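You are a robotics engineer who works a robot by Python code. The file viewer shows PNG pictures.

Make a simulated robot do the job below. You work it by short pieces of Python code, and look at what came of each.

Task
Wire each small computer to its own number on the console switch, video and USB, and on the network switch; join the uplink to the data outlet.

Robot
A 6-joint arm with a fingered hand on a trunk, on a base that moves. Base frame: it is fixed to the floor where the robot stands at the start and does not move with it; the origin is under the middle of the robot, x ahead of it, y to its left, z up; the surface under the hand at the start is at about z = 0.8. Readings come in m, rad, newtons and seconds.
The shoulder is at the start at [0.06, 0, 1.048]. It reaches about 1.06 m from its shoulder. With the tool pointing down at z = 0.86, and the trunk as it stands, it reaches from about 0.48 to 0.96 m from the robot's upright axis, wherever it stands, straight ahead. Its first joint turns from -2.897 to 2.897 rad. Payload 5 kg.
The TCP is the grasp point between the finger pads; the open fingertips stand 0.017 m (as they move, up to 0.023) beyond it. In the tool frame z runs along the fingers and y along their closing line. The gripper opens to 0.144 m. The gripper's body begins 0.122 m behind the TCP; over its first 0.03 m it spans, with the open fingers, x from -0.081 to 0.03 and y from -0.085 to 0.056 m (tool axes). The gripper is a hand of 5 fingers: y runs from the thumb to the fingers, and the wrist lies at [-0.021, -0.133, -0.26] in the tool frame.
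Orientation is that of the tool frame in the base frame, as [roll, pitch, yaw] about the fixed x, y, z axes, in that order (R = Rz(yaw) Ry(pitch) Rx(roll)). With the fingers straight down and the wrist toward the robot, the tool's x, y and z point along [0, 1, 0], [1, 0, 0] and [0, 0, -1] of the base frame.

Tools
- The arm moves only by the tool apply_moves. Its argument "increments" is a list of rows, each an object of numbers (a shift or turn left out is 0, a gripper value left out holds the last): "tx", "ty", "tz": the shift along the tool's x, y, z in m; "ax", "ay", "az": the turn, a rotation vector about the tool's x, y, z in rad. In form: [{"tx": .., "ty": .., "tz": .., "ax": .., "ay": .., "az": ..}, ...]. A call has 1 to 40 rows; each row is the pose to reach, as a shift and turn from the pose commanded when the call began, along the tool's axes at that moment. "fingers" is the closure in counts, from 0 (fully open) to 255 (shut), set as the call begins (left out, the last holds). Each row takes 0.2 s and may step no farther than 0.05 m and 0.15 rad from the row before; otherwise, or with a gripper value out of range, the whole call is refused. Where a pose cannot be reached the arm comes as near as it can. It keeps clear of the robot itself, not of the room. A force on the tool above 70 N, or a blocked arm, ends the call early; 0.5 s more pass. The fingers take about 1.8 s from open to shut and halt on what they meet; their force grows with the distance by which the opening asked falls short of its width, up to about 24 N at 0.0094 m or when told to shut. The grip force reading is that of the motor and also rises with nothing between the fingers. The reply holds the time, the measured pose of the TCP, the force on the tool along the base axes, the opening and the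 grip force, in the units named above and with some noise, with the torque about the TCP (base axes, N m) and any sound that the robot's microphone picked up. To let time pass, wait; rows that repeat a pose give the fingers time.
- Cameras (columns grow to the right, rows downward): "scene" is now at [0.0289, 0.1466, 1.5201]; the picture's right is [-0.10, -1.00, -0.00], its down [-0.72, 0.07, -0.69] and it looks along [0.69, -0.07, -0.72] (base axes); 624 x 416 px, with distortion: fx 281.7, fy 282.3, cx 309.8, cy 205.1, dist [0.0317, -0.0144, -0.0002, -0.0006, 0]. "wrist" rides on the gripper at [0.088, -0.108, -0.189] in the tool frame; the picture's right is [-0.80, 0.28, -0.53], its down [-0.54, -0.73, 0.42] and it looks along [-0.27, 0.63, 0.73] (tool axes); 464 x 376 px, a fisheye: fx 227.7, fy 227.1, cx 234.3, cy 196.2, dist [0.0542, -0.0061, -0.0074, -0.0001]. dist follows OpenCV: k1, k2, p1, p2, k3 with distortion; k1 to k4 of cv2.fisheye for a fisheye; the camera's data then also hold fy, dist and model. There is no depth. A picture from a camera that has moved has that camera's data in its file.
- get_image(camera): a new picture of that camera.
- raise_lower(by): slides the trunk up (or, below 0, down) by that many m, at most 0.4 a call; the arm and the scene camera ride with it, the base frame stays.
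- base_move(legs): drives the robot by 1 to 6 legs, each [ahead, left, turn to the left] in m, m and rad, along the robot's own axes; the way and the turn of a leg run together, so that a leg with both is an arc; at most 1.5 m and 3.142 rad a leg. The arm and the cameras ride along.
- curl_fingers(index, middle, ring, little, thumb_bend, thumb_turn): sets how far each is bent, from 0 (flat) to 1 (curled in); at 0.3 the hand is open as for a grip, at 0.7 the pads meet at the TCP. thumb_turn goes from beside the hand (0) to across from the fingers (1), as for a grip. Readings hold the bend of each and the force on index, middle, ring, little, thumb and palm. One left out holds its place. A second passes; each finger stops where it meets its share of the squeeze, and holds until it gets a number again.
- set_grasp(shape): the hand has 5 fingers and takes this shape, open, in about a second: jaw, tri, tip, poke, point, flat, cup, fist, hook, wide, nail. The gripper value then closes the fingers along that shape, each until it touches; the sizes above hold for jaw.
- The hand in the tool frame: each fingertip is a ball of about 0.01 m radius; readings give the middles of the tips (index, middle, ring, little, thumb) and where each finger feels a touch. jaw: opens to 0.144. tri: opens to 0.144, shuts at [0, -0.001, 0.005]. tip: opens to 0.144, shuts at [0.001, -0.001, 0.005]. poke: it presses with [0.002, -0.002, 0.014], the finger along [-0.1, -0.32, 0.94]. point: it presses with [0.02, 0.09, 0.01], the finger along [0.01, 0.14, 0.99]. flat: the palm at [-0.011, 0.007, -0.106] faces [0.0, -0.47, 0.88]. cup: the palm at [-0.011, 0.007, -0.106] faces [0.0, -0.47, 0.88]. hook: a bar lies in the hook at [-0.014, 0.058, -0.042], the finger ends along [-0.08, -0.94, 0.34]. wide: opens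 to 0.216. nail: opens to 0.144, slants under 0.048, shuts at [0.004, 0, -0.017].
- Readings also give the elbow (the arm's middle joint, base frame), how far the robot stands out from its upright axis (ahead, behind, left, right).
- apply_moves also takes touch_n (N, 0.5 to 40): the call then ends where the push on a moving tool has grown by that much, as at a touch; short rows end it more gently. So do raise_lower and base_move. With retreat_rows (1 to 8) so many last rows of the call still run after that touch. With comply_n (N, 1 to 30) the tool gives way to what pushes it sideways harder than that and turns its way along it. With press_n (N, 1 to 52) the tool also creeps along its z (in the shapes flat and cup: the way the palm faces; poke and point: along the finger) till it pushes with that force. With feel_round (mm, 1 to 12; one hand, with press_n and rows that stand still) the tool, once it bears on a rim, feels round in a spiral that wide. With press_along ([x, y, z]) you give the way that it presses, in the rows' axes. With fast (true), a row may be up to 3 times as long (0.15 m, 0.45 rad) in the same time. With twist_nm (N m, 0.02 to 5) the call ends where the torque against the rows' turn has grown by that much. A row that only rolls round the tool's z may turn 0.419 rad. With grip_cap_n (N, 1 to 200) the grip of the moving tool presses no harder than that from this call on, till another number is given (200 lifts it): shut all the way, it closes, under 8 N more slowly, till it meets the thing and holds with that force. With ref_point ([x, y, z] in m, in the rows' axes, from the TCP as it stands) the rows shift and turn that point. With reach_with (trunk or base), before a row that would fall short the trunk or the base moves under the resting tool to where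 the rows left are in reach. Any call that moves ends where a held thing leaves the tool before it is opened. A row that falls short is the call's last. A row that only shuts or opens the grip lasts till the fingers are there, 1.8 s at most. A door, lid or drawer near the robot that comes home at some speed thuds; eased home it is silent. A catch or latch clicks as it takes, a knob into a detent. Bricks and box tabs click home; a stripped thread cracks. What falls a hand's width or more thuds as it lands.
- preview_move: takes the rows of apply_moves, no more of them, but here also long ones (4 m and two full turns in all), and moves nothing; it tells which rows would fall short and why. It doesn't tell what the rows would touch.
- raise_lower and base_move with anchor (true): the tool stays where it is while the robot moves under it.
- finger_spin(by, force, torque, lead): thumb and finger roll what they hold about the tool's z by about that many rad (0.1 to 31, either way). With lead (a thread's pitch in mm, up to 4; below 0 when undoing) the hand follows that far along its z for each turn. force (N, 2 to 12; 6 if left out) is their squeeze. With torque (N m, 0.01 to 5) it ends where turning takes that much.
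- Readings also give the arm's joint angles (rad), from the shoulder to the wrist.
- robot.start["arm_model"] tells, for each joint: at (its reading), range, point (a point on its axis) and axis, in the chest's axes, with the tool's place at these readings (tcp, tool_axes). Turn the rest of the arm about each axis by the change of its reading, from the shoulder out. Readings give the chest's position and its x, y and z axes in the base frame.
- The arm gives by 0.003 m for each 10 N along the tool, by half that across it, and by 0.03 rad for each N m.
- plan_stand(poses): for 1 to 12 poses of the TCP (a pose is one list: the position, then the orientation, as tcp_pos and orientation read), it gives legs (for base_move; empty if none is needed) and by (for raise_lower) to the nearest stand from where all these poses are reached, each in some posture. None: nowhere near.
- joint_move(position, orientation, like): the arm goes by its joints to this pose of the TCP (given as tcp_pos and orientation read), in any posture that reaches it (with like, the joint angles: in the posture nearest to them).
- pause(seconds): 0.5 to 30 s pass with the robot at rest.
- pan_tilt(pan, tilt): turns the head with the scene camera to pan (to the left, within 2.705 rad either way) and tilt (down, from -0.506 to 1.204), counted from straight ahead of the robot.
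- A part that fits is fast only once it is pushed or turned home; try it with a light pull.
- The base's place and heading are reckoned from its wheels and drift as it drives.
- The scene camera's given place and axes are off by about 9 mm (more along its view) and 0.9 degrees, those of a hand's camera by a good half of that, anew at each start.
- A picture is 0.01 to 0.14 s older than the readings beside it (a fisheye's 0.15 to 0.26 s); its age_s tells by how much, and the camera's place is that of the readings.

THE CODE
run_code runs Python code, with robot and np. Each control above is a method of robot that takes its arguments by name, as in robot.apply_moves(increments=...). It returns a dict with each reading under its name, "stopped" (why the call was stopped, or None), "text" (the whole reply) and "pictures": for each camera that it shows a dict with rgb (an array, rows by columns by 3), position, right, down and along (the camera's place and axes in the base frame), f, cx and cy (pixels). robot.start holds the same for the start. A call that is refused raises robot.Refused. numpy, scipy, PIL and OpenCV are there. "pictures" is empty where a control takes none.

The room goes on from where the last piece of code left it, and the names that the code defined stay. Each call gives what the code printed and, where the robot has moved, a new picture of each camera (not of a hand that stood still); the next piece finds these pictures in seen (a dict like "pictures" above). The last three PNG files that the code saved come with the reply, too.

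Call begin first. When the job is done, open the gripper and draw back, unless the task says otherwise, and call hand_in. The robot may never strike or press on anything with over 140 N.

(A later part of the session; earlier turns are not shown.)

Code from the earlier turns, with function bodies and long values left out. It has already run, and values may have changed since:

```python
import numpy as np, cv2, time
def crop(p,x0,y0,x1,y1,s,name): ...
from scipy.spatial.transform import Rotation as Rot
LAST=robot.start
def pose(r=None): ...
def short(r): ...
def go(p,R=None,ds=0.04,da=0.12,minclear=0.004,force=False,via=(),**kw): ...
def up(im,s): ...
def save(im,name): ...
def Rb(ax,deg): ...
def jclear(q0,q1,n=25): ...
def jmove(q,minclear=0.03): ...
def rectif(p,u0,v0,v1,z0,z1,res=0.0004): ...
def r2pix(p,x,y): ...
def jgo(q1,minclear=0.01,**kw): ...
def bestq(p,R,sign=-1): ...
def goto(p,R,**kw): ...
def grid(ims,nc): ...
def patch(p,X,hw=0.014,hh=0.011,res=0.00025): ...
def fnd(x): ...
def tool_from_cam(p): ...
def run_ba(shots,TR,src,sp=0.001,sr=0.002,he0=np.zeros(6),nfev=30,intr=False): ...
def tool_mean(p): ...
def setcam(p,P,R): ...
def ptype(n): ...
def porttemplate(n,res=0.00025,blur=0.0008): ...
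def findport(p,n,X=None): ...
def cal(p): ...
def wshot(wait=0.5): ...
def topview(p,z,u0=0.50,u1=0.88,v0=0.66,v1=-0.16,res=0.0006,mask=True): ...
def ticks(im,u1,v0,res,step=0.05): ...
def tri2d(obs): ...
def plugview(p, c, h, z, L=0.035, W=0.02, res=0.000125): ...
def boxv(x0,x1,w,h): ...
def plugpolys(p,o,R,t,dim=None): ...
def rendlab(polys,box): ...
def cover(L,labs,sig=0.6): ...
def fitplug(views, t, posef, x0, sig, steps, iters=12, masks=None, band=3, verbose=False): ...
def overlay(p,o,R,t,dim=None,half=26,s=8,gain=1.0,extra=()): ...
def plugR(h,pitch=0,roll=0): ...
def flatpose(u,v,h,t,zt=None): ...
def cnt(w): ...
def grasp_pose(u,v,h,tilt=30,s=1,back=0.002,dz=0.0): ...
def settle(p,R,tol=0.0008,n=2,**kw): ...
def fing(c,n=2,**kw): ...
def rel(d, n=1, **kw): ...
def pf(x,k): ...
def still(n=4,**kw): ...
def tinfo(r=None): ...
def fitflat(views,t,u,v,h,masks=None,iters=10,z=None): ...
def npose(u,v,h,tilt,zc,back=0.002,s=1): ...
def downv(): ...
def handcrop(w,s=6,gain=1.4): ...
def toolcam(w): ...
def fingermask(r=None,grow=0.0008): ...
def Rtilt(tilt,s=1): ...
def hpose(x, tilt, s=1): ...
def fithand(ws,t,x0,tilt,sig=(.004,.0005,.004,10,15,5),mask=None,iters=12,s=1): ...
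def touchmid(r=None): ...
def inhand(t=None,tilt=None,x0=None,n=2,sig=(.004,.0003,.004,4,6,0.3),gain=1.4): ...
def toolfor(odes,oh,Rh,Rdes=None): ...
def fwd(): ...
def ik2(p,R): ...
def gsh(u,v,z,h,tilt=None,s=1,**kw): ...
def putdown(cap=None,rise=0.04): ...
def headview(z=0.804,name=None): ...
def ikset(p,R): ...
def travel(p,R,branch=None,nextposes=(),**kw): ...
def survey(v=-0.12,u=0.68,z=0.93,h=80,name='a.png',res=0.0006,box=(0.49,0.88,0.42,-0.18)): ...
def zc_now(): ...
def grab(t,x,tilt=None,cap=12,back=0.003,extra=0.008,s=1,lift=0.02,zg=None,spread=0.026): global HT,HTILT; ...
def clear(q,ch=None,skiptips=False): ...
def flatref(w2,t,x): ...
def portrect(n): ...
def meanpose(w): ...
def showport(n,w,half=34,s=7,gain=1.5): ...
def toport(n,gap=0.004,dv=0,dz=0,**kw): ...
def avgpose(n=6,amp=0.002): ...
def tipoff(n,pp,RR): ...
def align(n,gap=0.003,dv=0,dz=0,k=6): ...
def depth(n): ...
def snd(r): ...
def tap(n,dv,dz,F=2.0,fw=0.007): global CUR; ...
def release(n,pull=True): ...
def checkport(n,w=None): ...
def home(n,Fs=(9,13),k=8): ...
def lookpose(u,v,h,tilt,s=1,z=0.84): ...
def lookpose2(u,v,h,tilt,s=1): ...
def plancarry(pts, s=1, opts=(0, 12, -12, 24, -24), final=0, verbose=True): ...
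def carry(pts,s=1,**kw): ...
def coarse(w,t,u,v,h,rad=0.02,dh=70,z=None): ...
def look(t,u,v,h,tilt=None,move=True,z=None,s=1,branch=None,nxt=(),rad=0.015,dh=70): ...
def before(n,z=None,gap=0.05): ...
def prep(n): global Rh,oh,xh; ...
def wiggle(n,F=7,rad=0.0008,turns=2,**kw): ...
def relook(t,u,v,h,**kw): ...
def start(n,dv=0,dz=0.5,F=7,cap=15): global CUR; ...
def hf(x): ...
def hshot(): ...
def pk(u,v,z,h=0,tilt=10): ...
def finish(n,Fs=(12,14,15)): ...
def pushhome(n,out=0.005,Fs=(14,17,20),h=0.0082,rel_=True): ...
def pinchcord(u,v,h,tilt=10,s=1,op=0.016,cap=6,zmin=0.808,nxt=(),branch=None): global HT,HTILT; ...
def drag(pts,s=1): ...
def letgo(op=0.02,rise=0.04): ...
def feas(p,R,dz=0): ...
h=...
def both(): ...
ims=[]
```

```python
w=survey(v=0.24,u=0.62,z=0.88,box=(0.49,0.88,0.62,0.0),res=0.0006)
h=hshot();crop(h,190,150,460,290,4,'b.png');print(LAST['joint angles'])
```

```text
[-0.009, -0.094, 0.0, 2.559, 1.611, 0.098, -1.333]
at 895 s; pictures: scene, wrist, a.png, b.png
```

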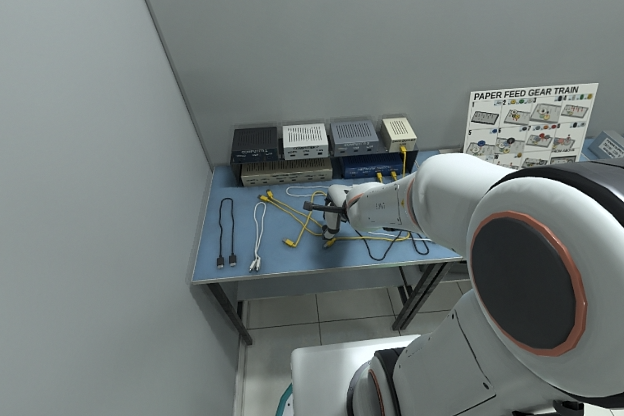

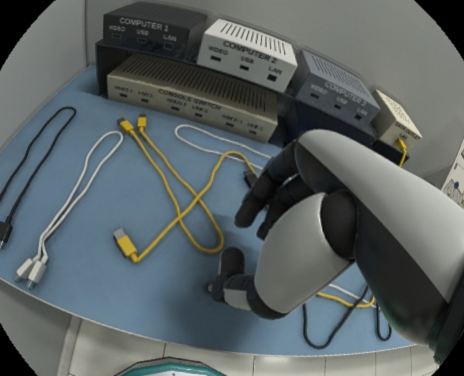

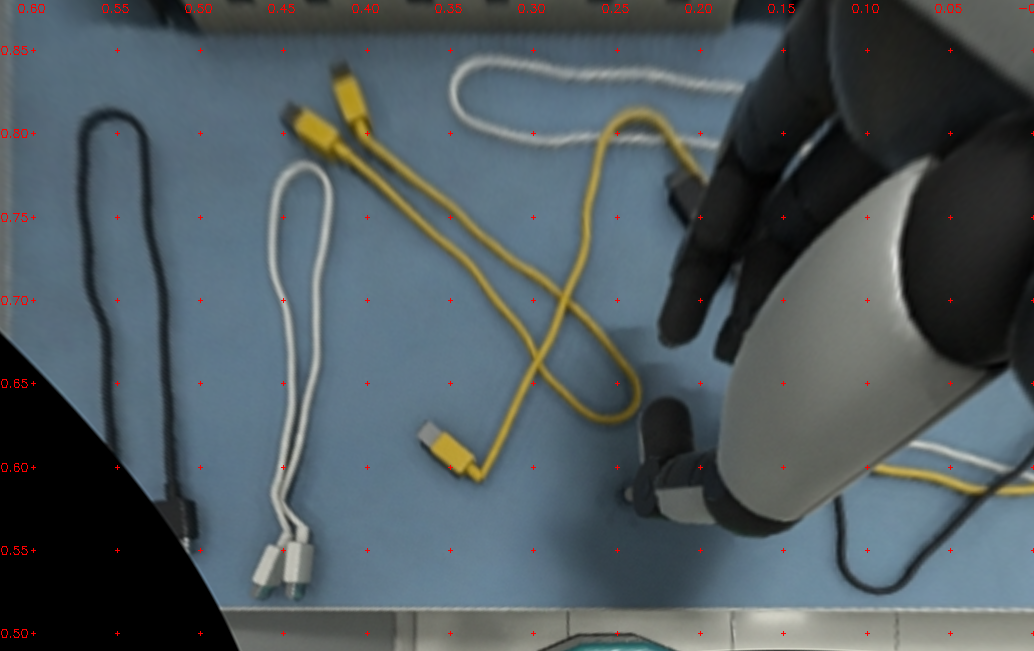

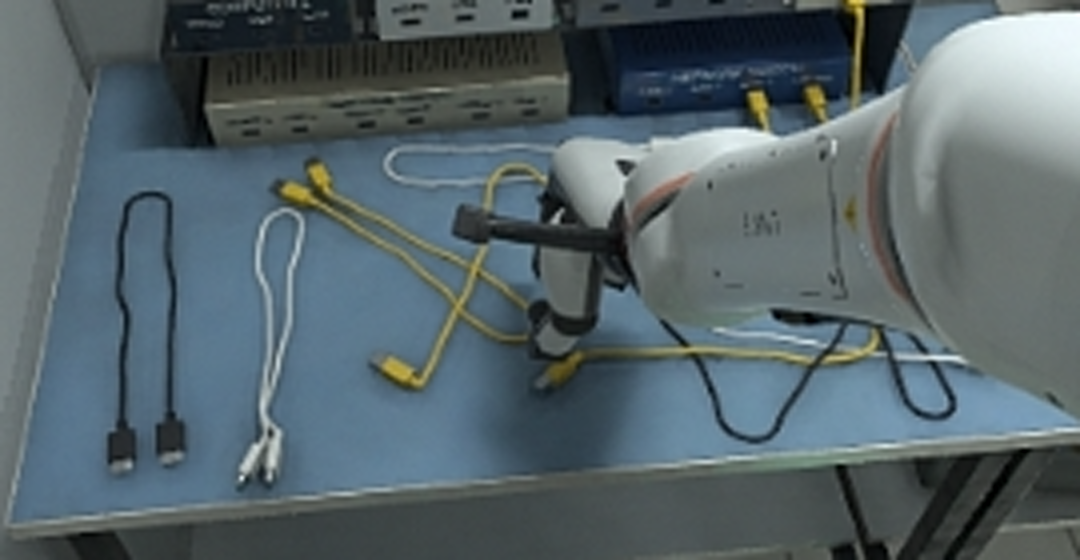

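```python
w=survey(v=-0.02,u=0.62,z=0.95,box=(0.49,0.88,0.40,-0.18),res=0.0005)
w=survey(v=-0.16,u=0.64,z=0.95,box=(0.49,0.88,0.30,-0.20),res=0.0005,name='b.png')
```

```text
at 900 s; pictures: scene, wrist, a.png, b.png
```

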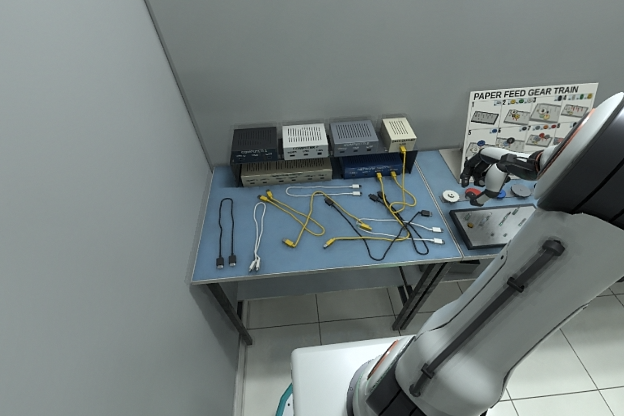

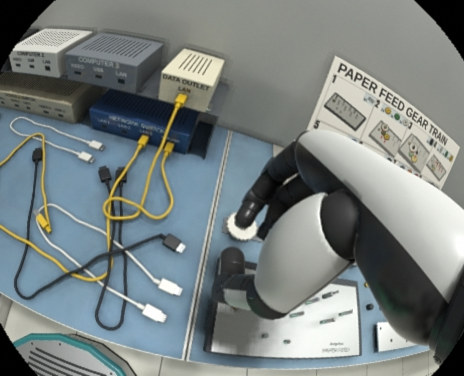

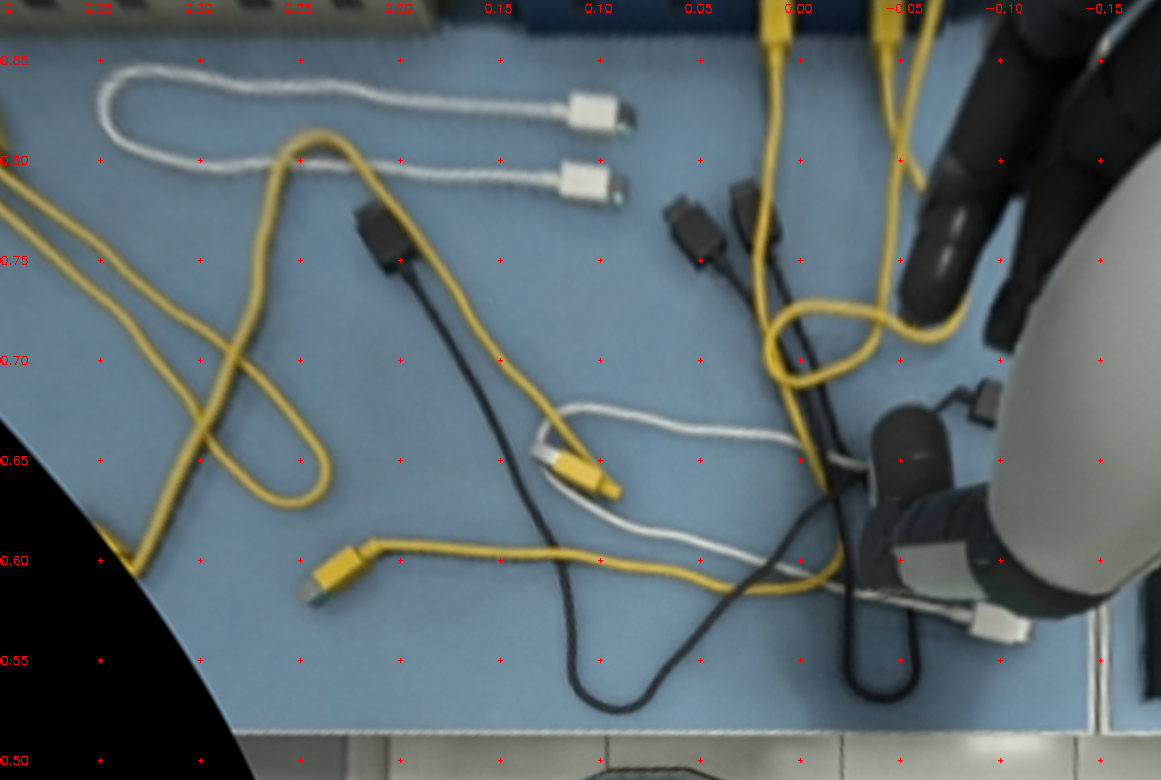

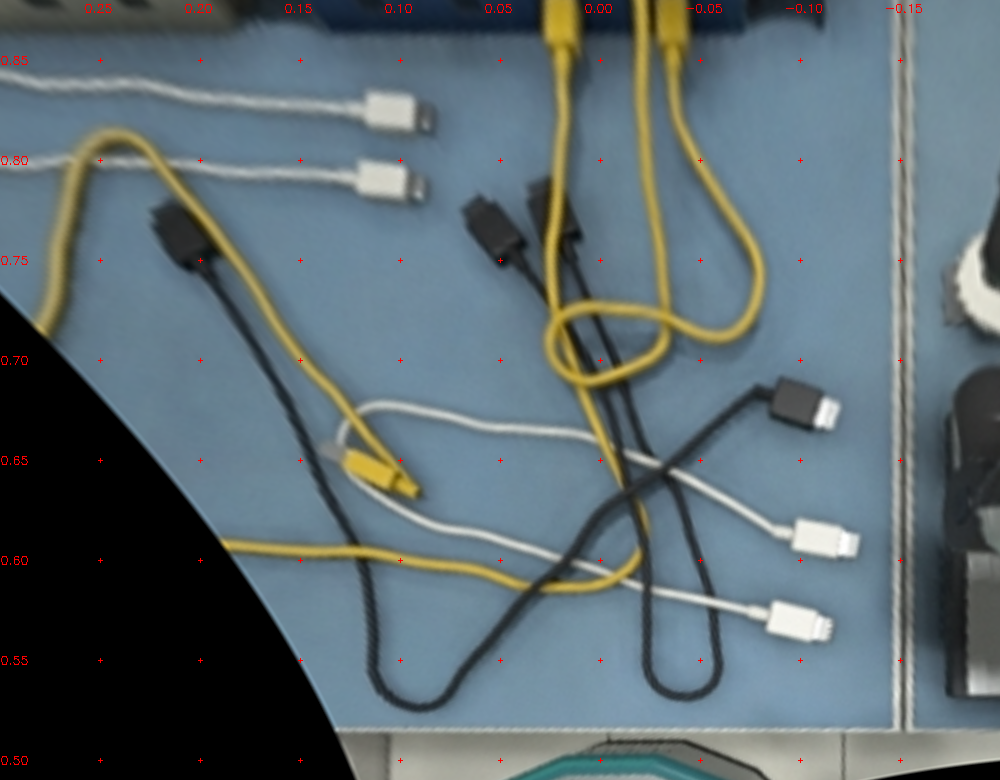

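```python
for tilt in (10,-15,20):
    try:
        x,im,w=look('V',0.678,-0.097,-105,tilt=tilt,s=-1);print('tilt',tilt);break
    except RuntimeError as e: print(tilt,e)
save(im,'a.png')
```

```text
10 no way
plug [   0.6764   -0.0999 -109.0452] coarse [   0.676   -0.099 -103.   ] 0.73 [0.81, 0.405, 0.0, 2.044, 1.07, 0.628, -1.658]
tilt -15
at 901 s; pictures: scene, wrist, a.png
```

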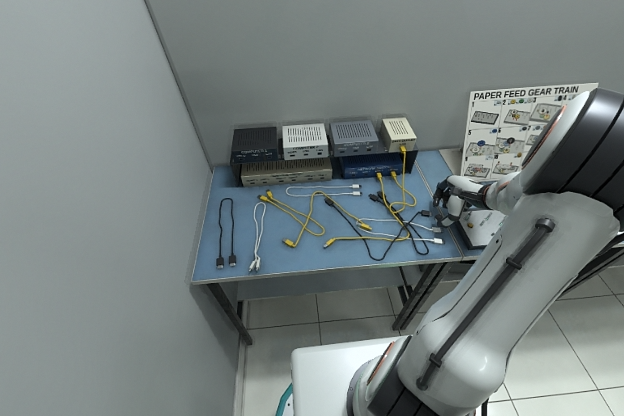

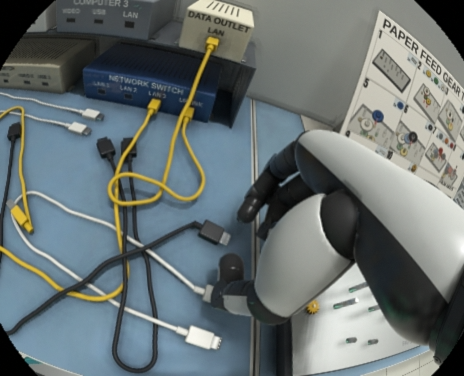

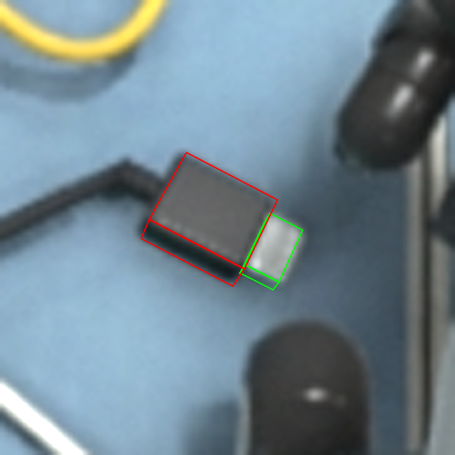

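```python
ws=grab('V',x,tilt=-15,s=-1,spread=0,lift=0.03,zg=0.8135,back=0.0)
save(np.hstack([handcrop(w_,4) for w_ in ws]),'a.png')
```

```text
down zc 0.8107 ff[0.7, 0.0, 0.0, 0.0, 1.6, 0.1] tipI[0.0025, 0.0245, -0.0157] tipT[0.0034, -0.0243, -0.0179] touchI[-0.0027, 0.0167, -0.0066] touchT[-0.003, -0.0168, -0.0072]
shut zc 0.8137 B[ 0.678  -0.0987  0.7964] F[-0.1  0.2  0.3] w0.0146 ff11.7 st=None  ff[8.8, 0.0, 0.0, 0.1, 8.8, 0.1] tipI[0.0043, 0.0172, -0.0166] tipT[0.0029, -0.0194, -0.0184] touchI[-0.0007, 0.0093, -0.0109] touchT[0.0001, -0.0112, -0.0123]
up B[ 0.6774 -0.0977  0.8255] F[-0.2 -0.1 -0.4] w0.0143 ff11.8 st=None  ff[8.5, 0.1, 0.1, 0.1, 8.3, 0.0] tipI[0.0043, 0.0172, -0.0166] tipT[0.0029, -0.0194, -0.0184] touchI[0.0002, 0.0083, -0.0106] touchT[0.001, -0.0121, -0.0118]
at 913 s; pictures: scene, wrist, a.png
```

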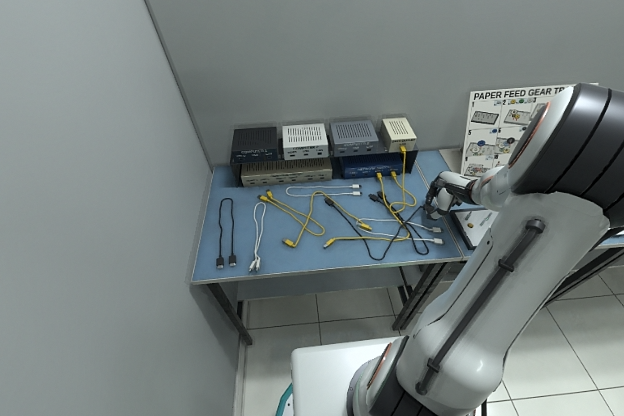

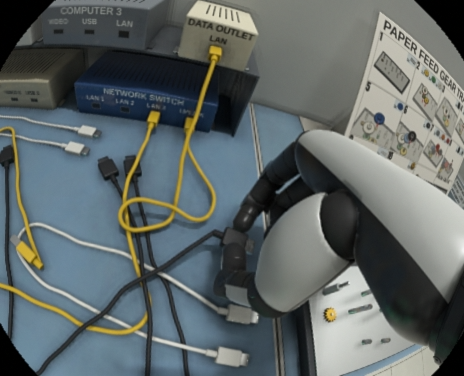

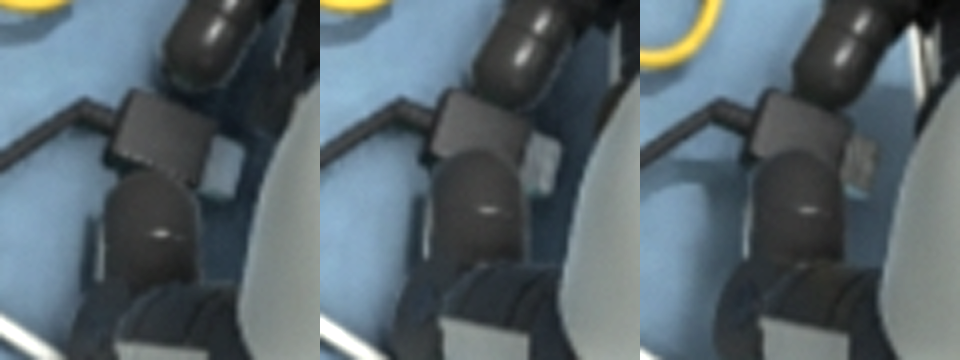

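```python
def both(box=(230,170,450,290)):
    h=hshot();w=wshot()
    a=up(h['rgb'][box[1]:box[3],box[0]:box[2]],4);b=cv2.resize(w['rgb'],(592,480),interpolation=cv2.INTER_CUBIC)
    if a.shape[0]!=480: a=cv2.resize(a,(int(a.shape[1]*480/a.shape[0]),480))
    return np.hstack([a,b])
pts=[(0.65,-0.05,0.94,-105),(0.62,0.03,1.04,-105),(0.62,0.09,1.14,-100),(0.64,0.11,1.25,-100),(0.65,0.12,1.36,-100)]
path=plancarry(pts,s=-1)
if path:
    ims=[]
    for k,(p,R) in enumerate(path[:3]):
        r=go(p,R,ds=0.02,da=0.08);print(short(r),r['finger forces'])
        if k>0: ims.append(both())
    save(np.vstack(ims),'a.png')
```

```text
plan 0.3 [ 0.34 -0.18  0.    1.38 -0.16  1.58 -0.51]
B[ 0.6495 -0.049   0.9229] F[ 0.5  0.7 -0.4] w0.0143 ff12.0 st=None  [8.5, 0.0, 0.0, 0.0, 8.3, 0.1]
B[0.621  0.0314 1.0232] F[-0.2 -0.3 -0.5] w0.0138 ff11.7 st=None  [9.0, 0.1, 0.0, 0.1, 8.9, 0.0]
B[0.6202 0.0906 1.1228] F[-0.1  0.4  0.2] w0.0132 ff11.7 st=None  [9.0, 0.0, 0.0, 0.0, 9.9, 0.0]
at 919 s; pictures: scene, wrist, a.png
```

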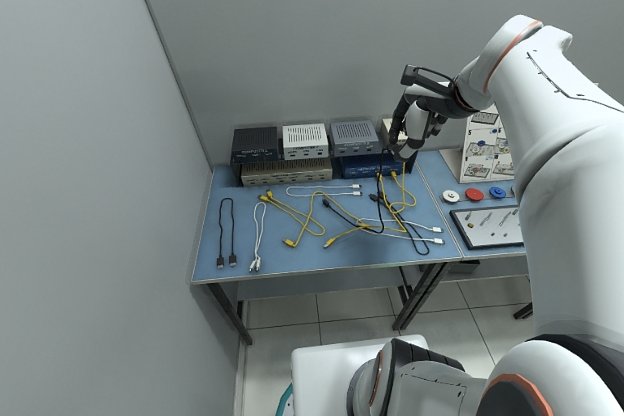

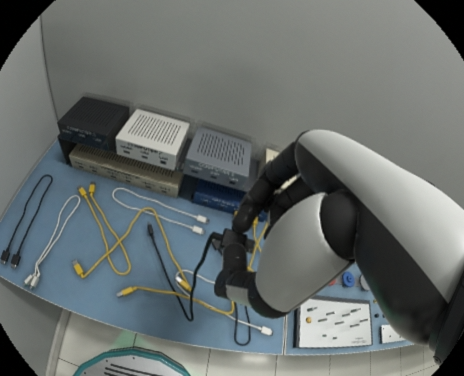

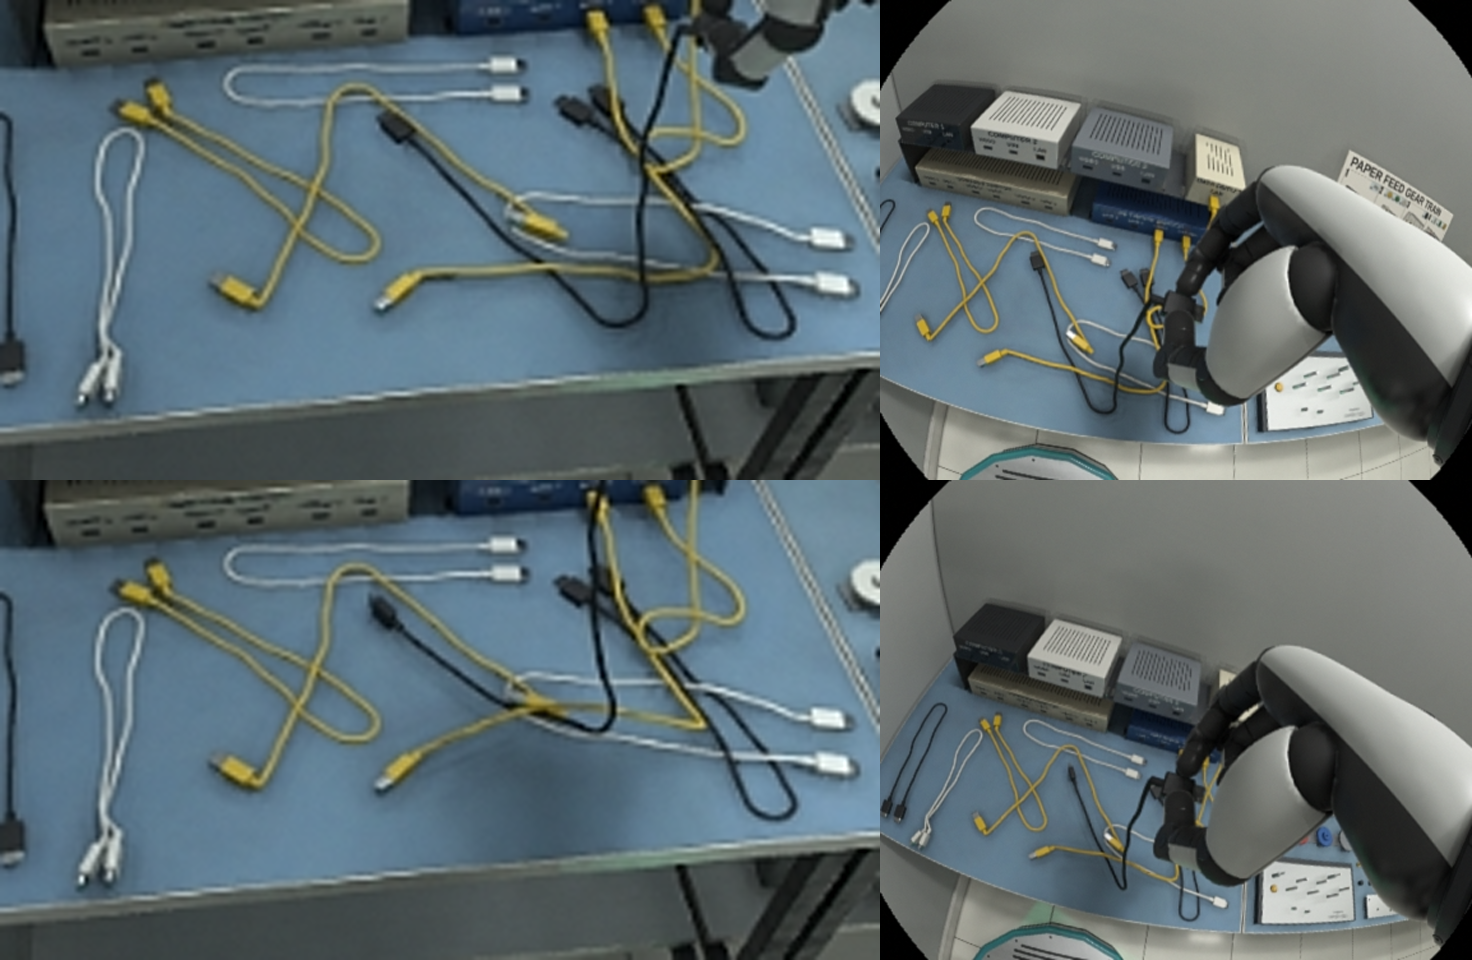

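```python
pts=[(0.58,0.08,1.21,-100),(0.56,0.08,1.29,-100)]
path=plancarry(pts,s=-1)
if path:
    ims=[]
    for k,(p,R) in enumerate(path):
        r=go(p,R,ds=0.012,da=0.08);print(short(r),r['finger forces'])
        ims.append(both())
    save(np.vstack(ims),'a.png')
```

```text
plan 0.1 [ 0.58 -0.43  0.    1.77  0.01  1.52 -0.76]
off by 0.0061 0.005 time: 921.3
tcp_pos: [0.5833, -0.0766, 1.1871]
orientation: [3.141, -0.261, 1.131]
force: [0.1, 0.0, -0.6]
torque: [0.0, -0.02, 0.0]
width: 0.0126
finger_force: 11.8
shape: nail
bend: [0.73, 1.0, 1.0, 1.0, 0.5, 1.0]
finger forces: [8.7, 0.1, 0.0, 0.0, 9.4, 0.1]
fingertips: [[0.0049, 0.016, -0.0163],
B[0.5826 0.0818 1.1871] F[ 0.1  0.  -0.6] w0.0126 ff11.8 st=None  [8.7, 0.1, 0.0, 0.0, 9.4, 0.1]
off by 0.0886 0.005 time: 922.3
tcp_pos: [0.5834, -0.0765, 1.187]
orientation: [-3.141, -0.261, 1.131]
force: [0.4, -0.4, -0.6]
torque: [-0.02, -0.03, 0.0]
width: 0.0126
finger_force: 12.5
shape: nail
bend: [0.73, 1.0, 1.0, 1.0, 0.5, 1.0]
finger forces: [8.8, 0.1, 0.1, 0.0, 9.4, 0.1]
fingertips: [[0.0049, 0.016, -0.016
B[0.5827 0.0819 1.187 ] F[ 0.5 -0.3 -0.6] w0.0126 ff12.5 st=None  [8.8, 0.1, 0.1, 0.0, 9.4, 0.1]
at 923 s; pictures: scene, wrist, a.png
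```

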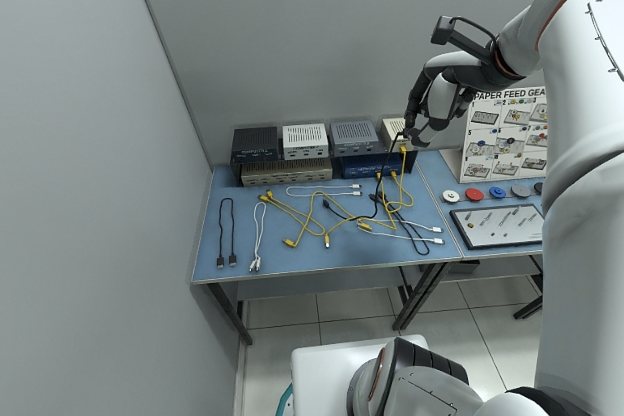

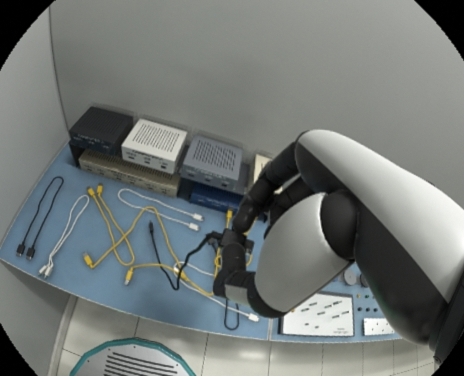

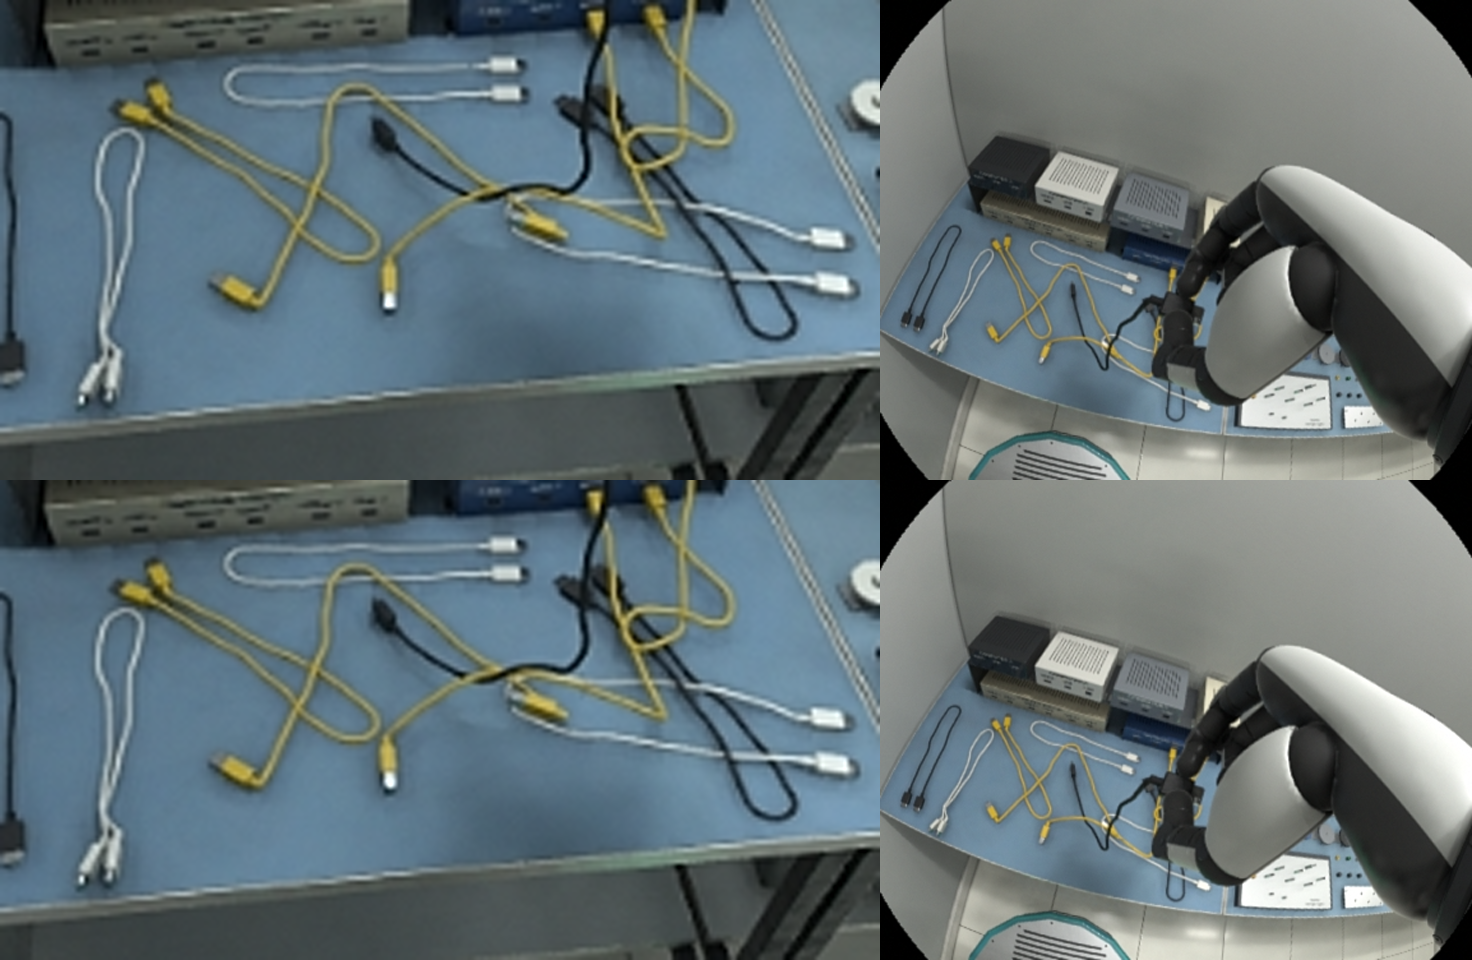

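```python
print(LAST['text'][-900:])
hc0=handcrop(wshot(),4)
pts=[(0.60,0.17,1.18,-100),(0.60,0.26,1.16,-100)]
path=plancarry(pts,s=-1)
if path:
    ims=[]
    for k,(p,R) in enumerate(path):
        r=go(p,R,ds=0.012,da=0.08);print(short(r),r['finger forces'])
        ims.append(both())
    save(np.vstack(ims),'a.png');save(np.hstack([hc0,handcrop(wshot(),4)]),'b.png')
```

```text
2.8
tcp_pos: [0.5834, -0.0765, 1.187]
orientation: [-3.141, -0.261, 1.131]
force: [0.4, 0.5, -0.3]
mean force: [0.51, -0.14, -0.06]
torque: [-0.03, 0.02, 0.02]
width: 0.0126
finger_force: 11.6
shape: nail
bend: [0.73, 1.0, 1.0, 1.0, 0.5, 1.0]
finger forces: [8.7, 0.0, 0.1, 0.1, 9.4, 0.0]
fingertips: [[0.0049, 0.016, -0.0163], [-0.0117, -0.0031, -0.083], [-0.037, -0.0064, -0.0931], [-0.0522, -0.0083, -0.1015], [0.0045, -0.0198, -0.0179]]
touch: [[-0.0011, 0.01, -0.0079], -, -, -, [-0.0026, -0.0123, -0.0077]]
joint angles: [0.538, -0.429, 0.0, 1.979, 0.122, 1.262, -0.731]
elbow: [0.1374, 0.1927, 1.3858]
trunk travel left (down, up): [-0.457, 0.133]
robot x, y, heading: [0.1599, 0.1248, -0.253]
stands out: [0.539, 0.319, 0.319, 0.319]
chest position: [0.1588, 0.1274, 1.0478]
chest axes: [[0.9682, -0.25, -0.0001], [0.25, 0.9682, -0.0002], [0.0002, 0.0002, 1.0]]
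head pan, tilt: [-0.101, 0.85]
plan 0.18 [-0.09 -0.5   0.    2.14 -0.21  0.95  0.11]
B[0.6022 0.1704 1.1633] F[-0.4  0.1 -0.7] w0.0126 ff11.7 st=None  [8.8, 0.0, 0.0, 0.0, 9.3, 0.0]
B[0.5988 0.2607 1.1421] F[ 0.2 -0.4 -0.7] w0.0133 ff12.1 st=None  [8.8, 0.0, 0.0, 0.0, 9.6, 0.1]
at 930 s; pictures: scene, wrist, a.png, b.png
```

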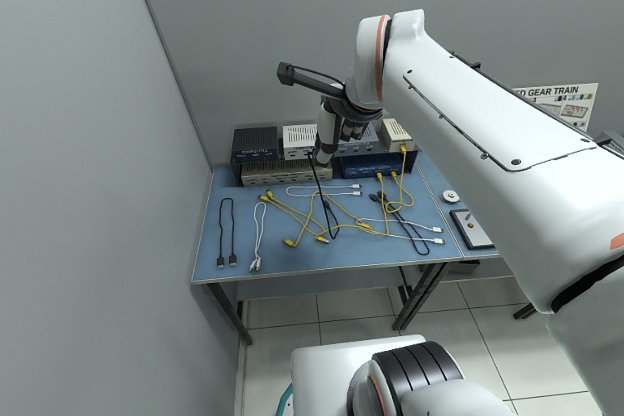

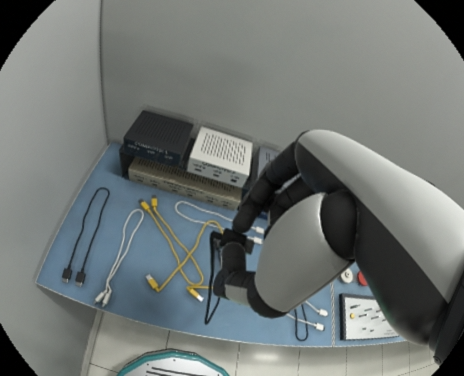

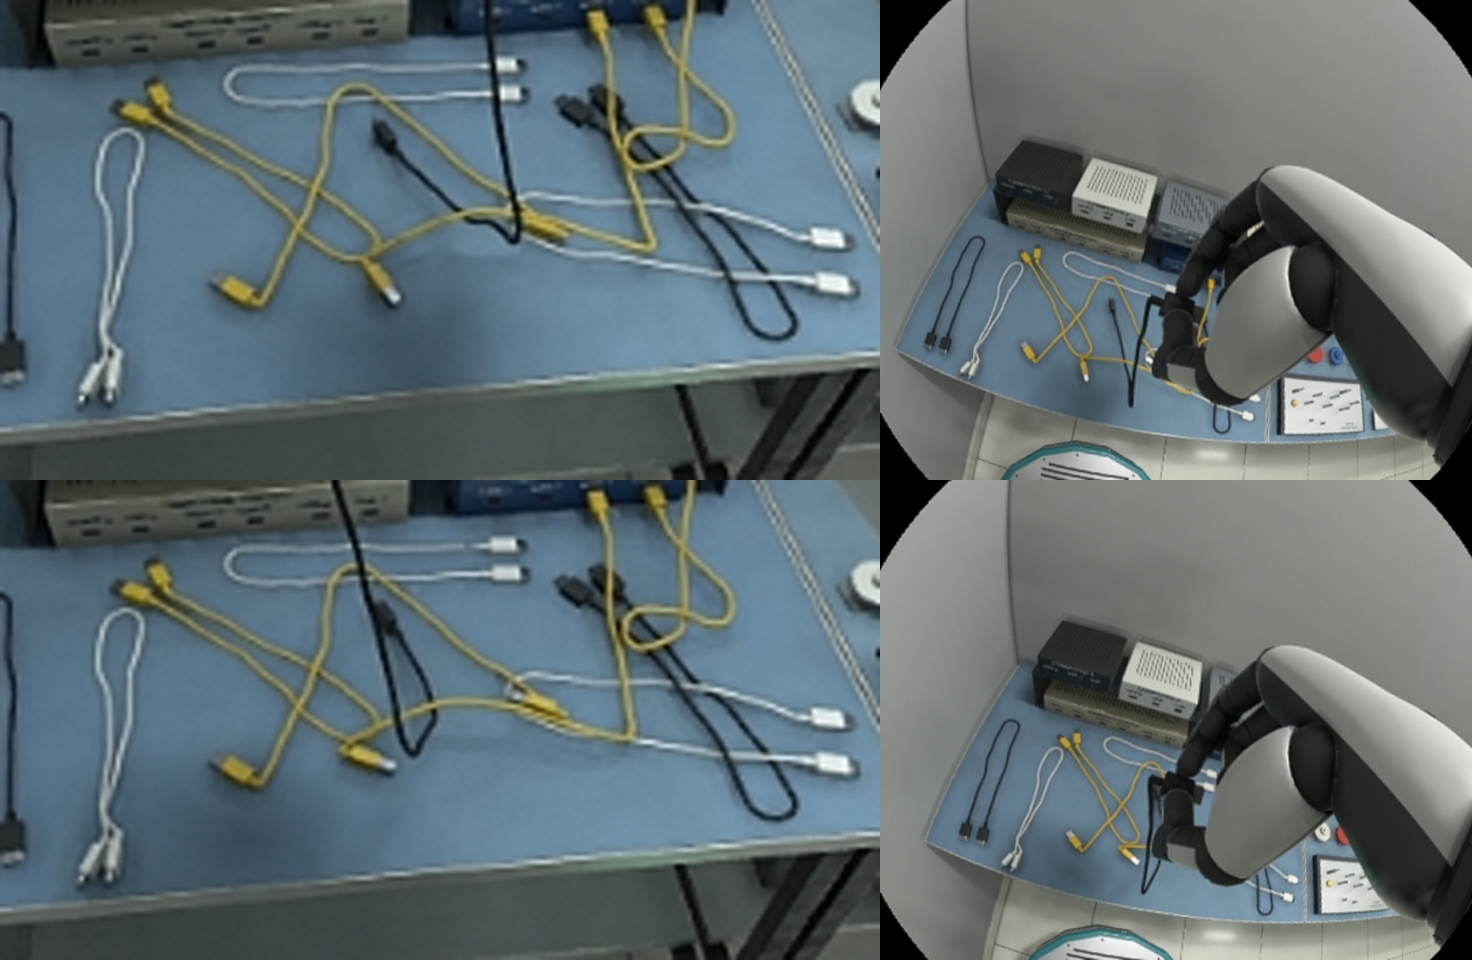

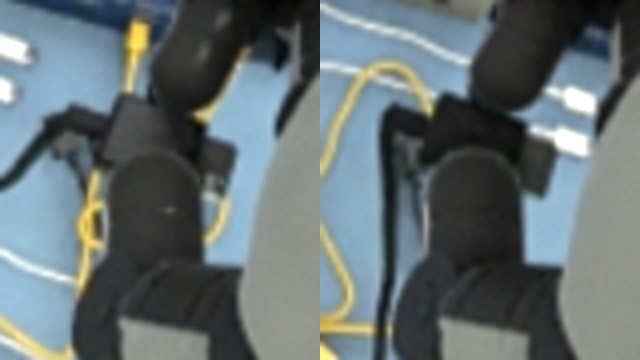

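```python
pts=[(0.60,0.33,1.15,-100),(0.60,0.40,1.15,-100)]
path=plancarry(pts,s=-1)
if path:
    ims=[]
    for k,(p,R) in enumerate(path):
        r=go(p,R,ds=0.012,da=0.08);print(short(r),r['finger forces'])
        ims.append(both())
    save(np.vstack(ims),'a.png')
```

```text
plan 0.17 [-0.54 -0.36  0.    2.06 -0.6   0.96  0.72]
B[0.6004 0.3317 1.1317] F[ 1.   0.4 -0.9] w0.0133 ff12.3 st=None  [8.8, 0.1, 0.0, 0.1, 9.5, 0.1]
B[0.599  0.4043 1.1324] F[-0.1 -0.2 -0.5] w0.0133 ff12.0 st=None  [8.7, 0.1, 0.0, 0.0, 9.3, 0.1]
at 934 s; pictures: scene, wrist, a.png
```

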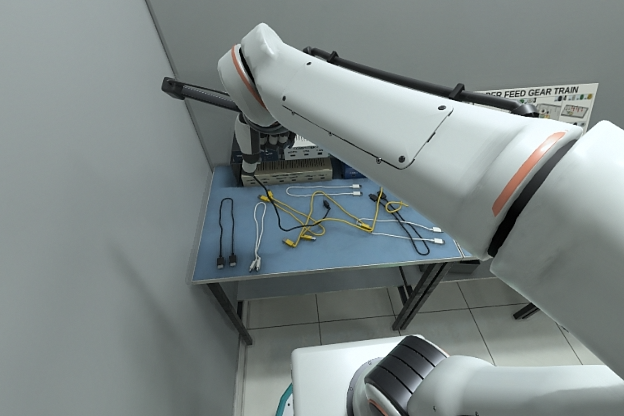

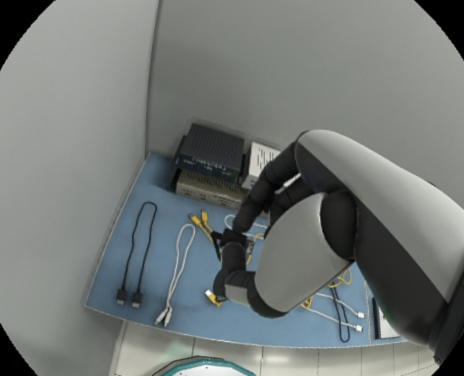

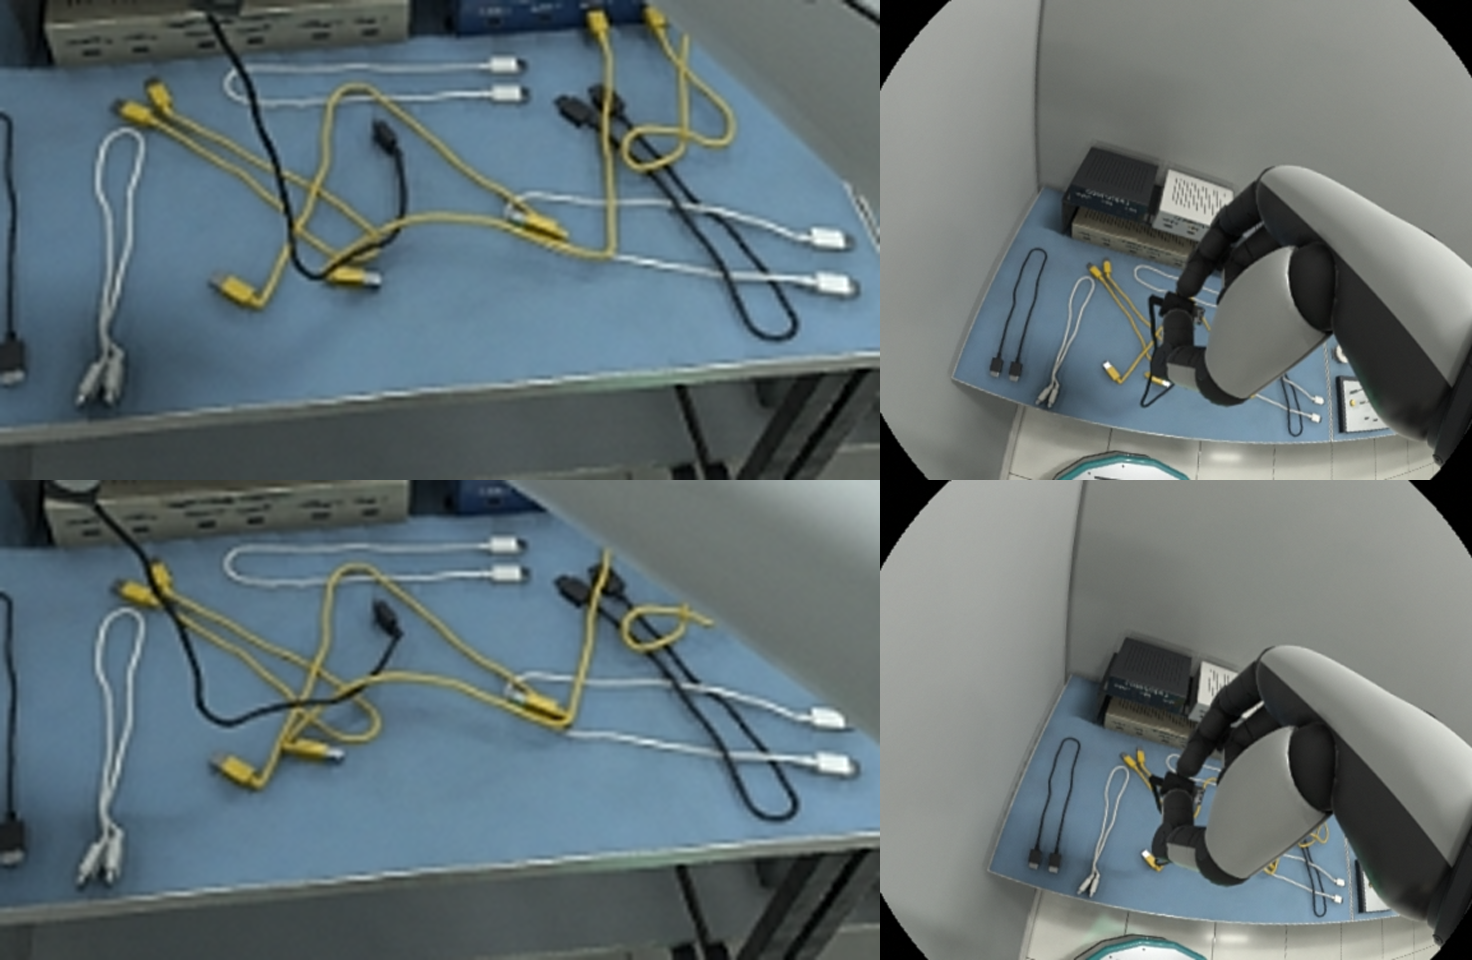

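```python
def prev(poses):
    p0,R0=pose();rows=[]
    for p,R in poses:
        t=R0.T@(p-p0);a=Rot.from_matrix(R0.T@R).as_rotvec();rows.append(dict(tx=t[0],ty=t[1],tz=t[2],ax=a[0],ay=a[1],az=a[2]))
    rows=[{k:float(v) for k,v in r.items()} for r in rows]
    return robot.preview_move(increments=rows)['text']
ok=carry([(0.61,0.22,1.16,-100)],s=-1)
for u,v,z in [(0.61,0.2,1.34),(0.65,0.2,1.34),(0.69,0.2,1.34),(0.62,0.3,1.34)]:
    print(u,v,z,prev([npose(u,v,-100,-15,zz,s=-1) for zz in np.linspace(1.18,z,5)])[:400])
save(both(),'a.png')
```

```text
plan 0.09 [ 0.05 -0.48  0.    2.12 -0.09  0.96 -0.1 ]
B[0.6114 0.2182 1.1441] F[-0.   0.1 -0.5] w0.0130 ff12.2 st=None  8.5 []
0.61 0.2 1.34 every row is in reach
fingertips at the last pose, as now bent (base frame): [[0.657, 0.024, 1.34], [0.626, 0.003, 1.4], [0.613, -0.02, 1.404], [0.603, -0.035, 1.407], [0.625, 0.039, 1.342]]
0.65 0.2 1.34 every row is in reach
fingertips at the last pose, as now bent (base frame): [[0.696, 0.014, 1.339], [0.665, -0.008, 1.4], [0.651, -0.03, 1.403], [0.642, -0.045, 1.407], [0.664, 0.028, 1.341]]
0.69 0.2 1.34 every row is in reach
fingertips at the last pose, as now bent (base frame): [[0.734, 0.003, 1.339], [0.703, -0.019, 1.4], [0.69, -0.041, 1.403], [0.68, -0.056, 1.407], [0.702, 0.018, 1.341]]
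0.62 0.3 1.34 every row is in reach
fingertips at the last pose, as now bent (base frame): [[0.693, 0.118, 1.34], [0.662, 0.096, 1.401], [0.648, 0.074, 1.404], [0.639, 0.059, 1.407], [0.661, 0.133, 1.342]]
at 938 s; pictures: scene, wrist, a.png
```

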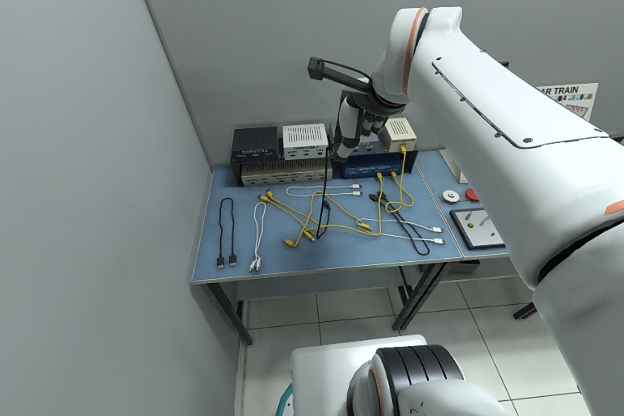

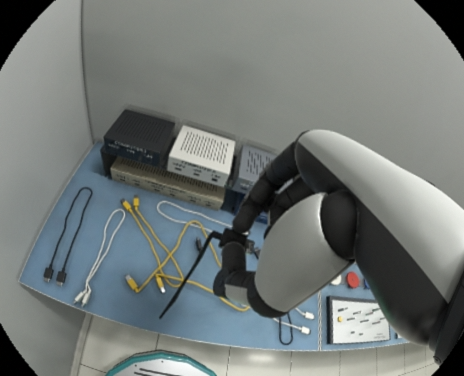

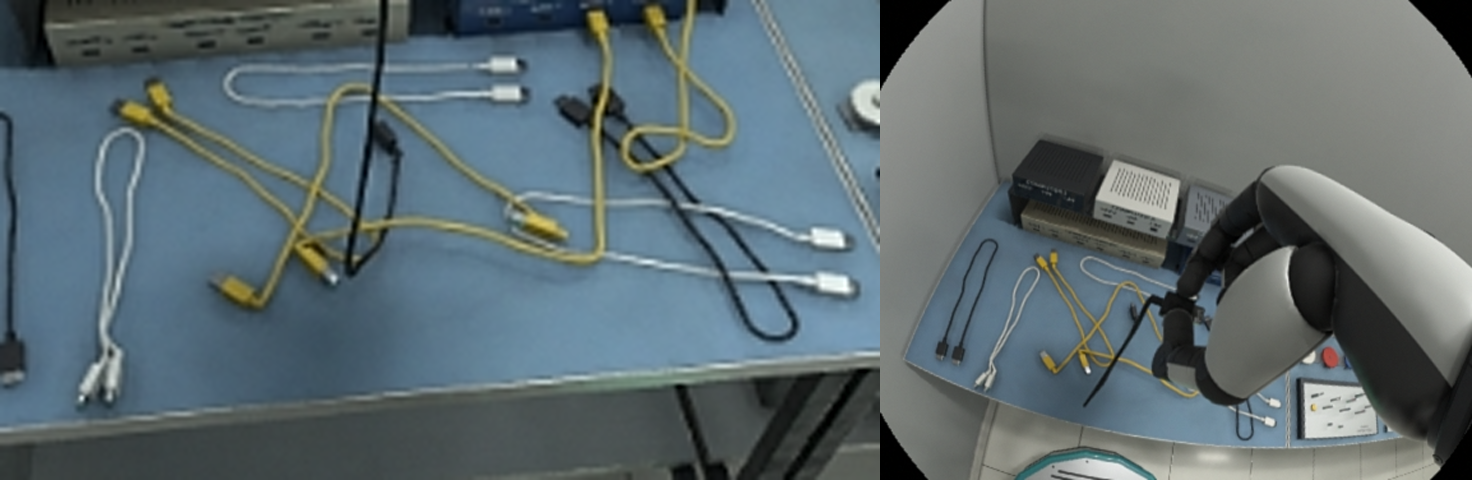

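```python
ims=[]
ok=carry([(0.61,0.10,1.17,-100),(0.61,0.17,1.22,-100)],s=-1);ims.append(both())
ok=carry([(0.61,0.18,1.28,-100)],s=-1);ims.append(both())
save(np.vstack(ims),'a.png')
```

```text
plan 0.16 [ 0.22 -0.44  0.    1.95 -0.04  1.16 -0.34]
B[0.6115 0.0989 1.151 ] F[-0.2 -0.9 -0.5] w0.0124 ff12.2 st=None  8.6 []
B[0.6092 0.1737 1.2038] F[-0.3  0.2 -0.6] w0.0124 ff12.4 st=None  8.6 []
plan 0.05 [ 0.19 -0.41  0.    1.78 -0.14  1.32 -0.31]
B[0.6112 0.1801 1.2627] F[-0.   0.4  0.2] w0.0124 ff11.7 st=None  8.7 []
at 944 s; pictures: scene, wrist, a.png
```

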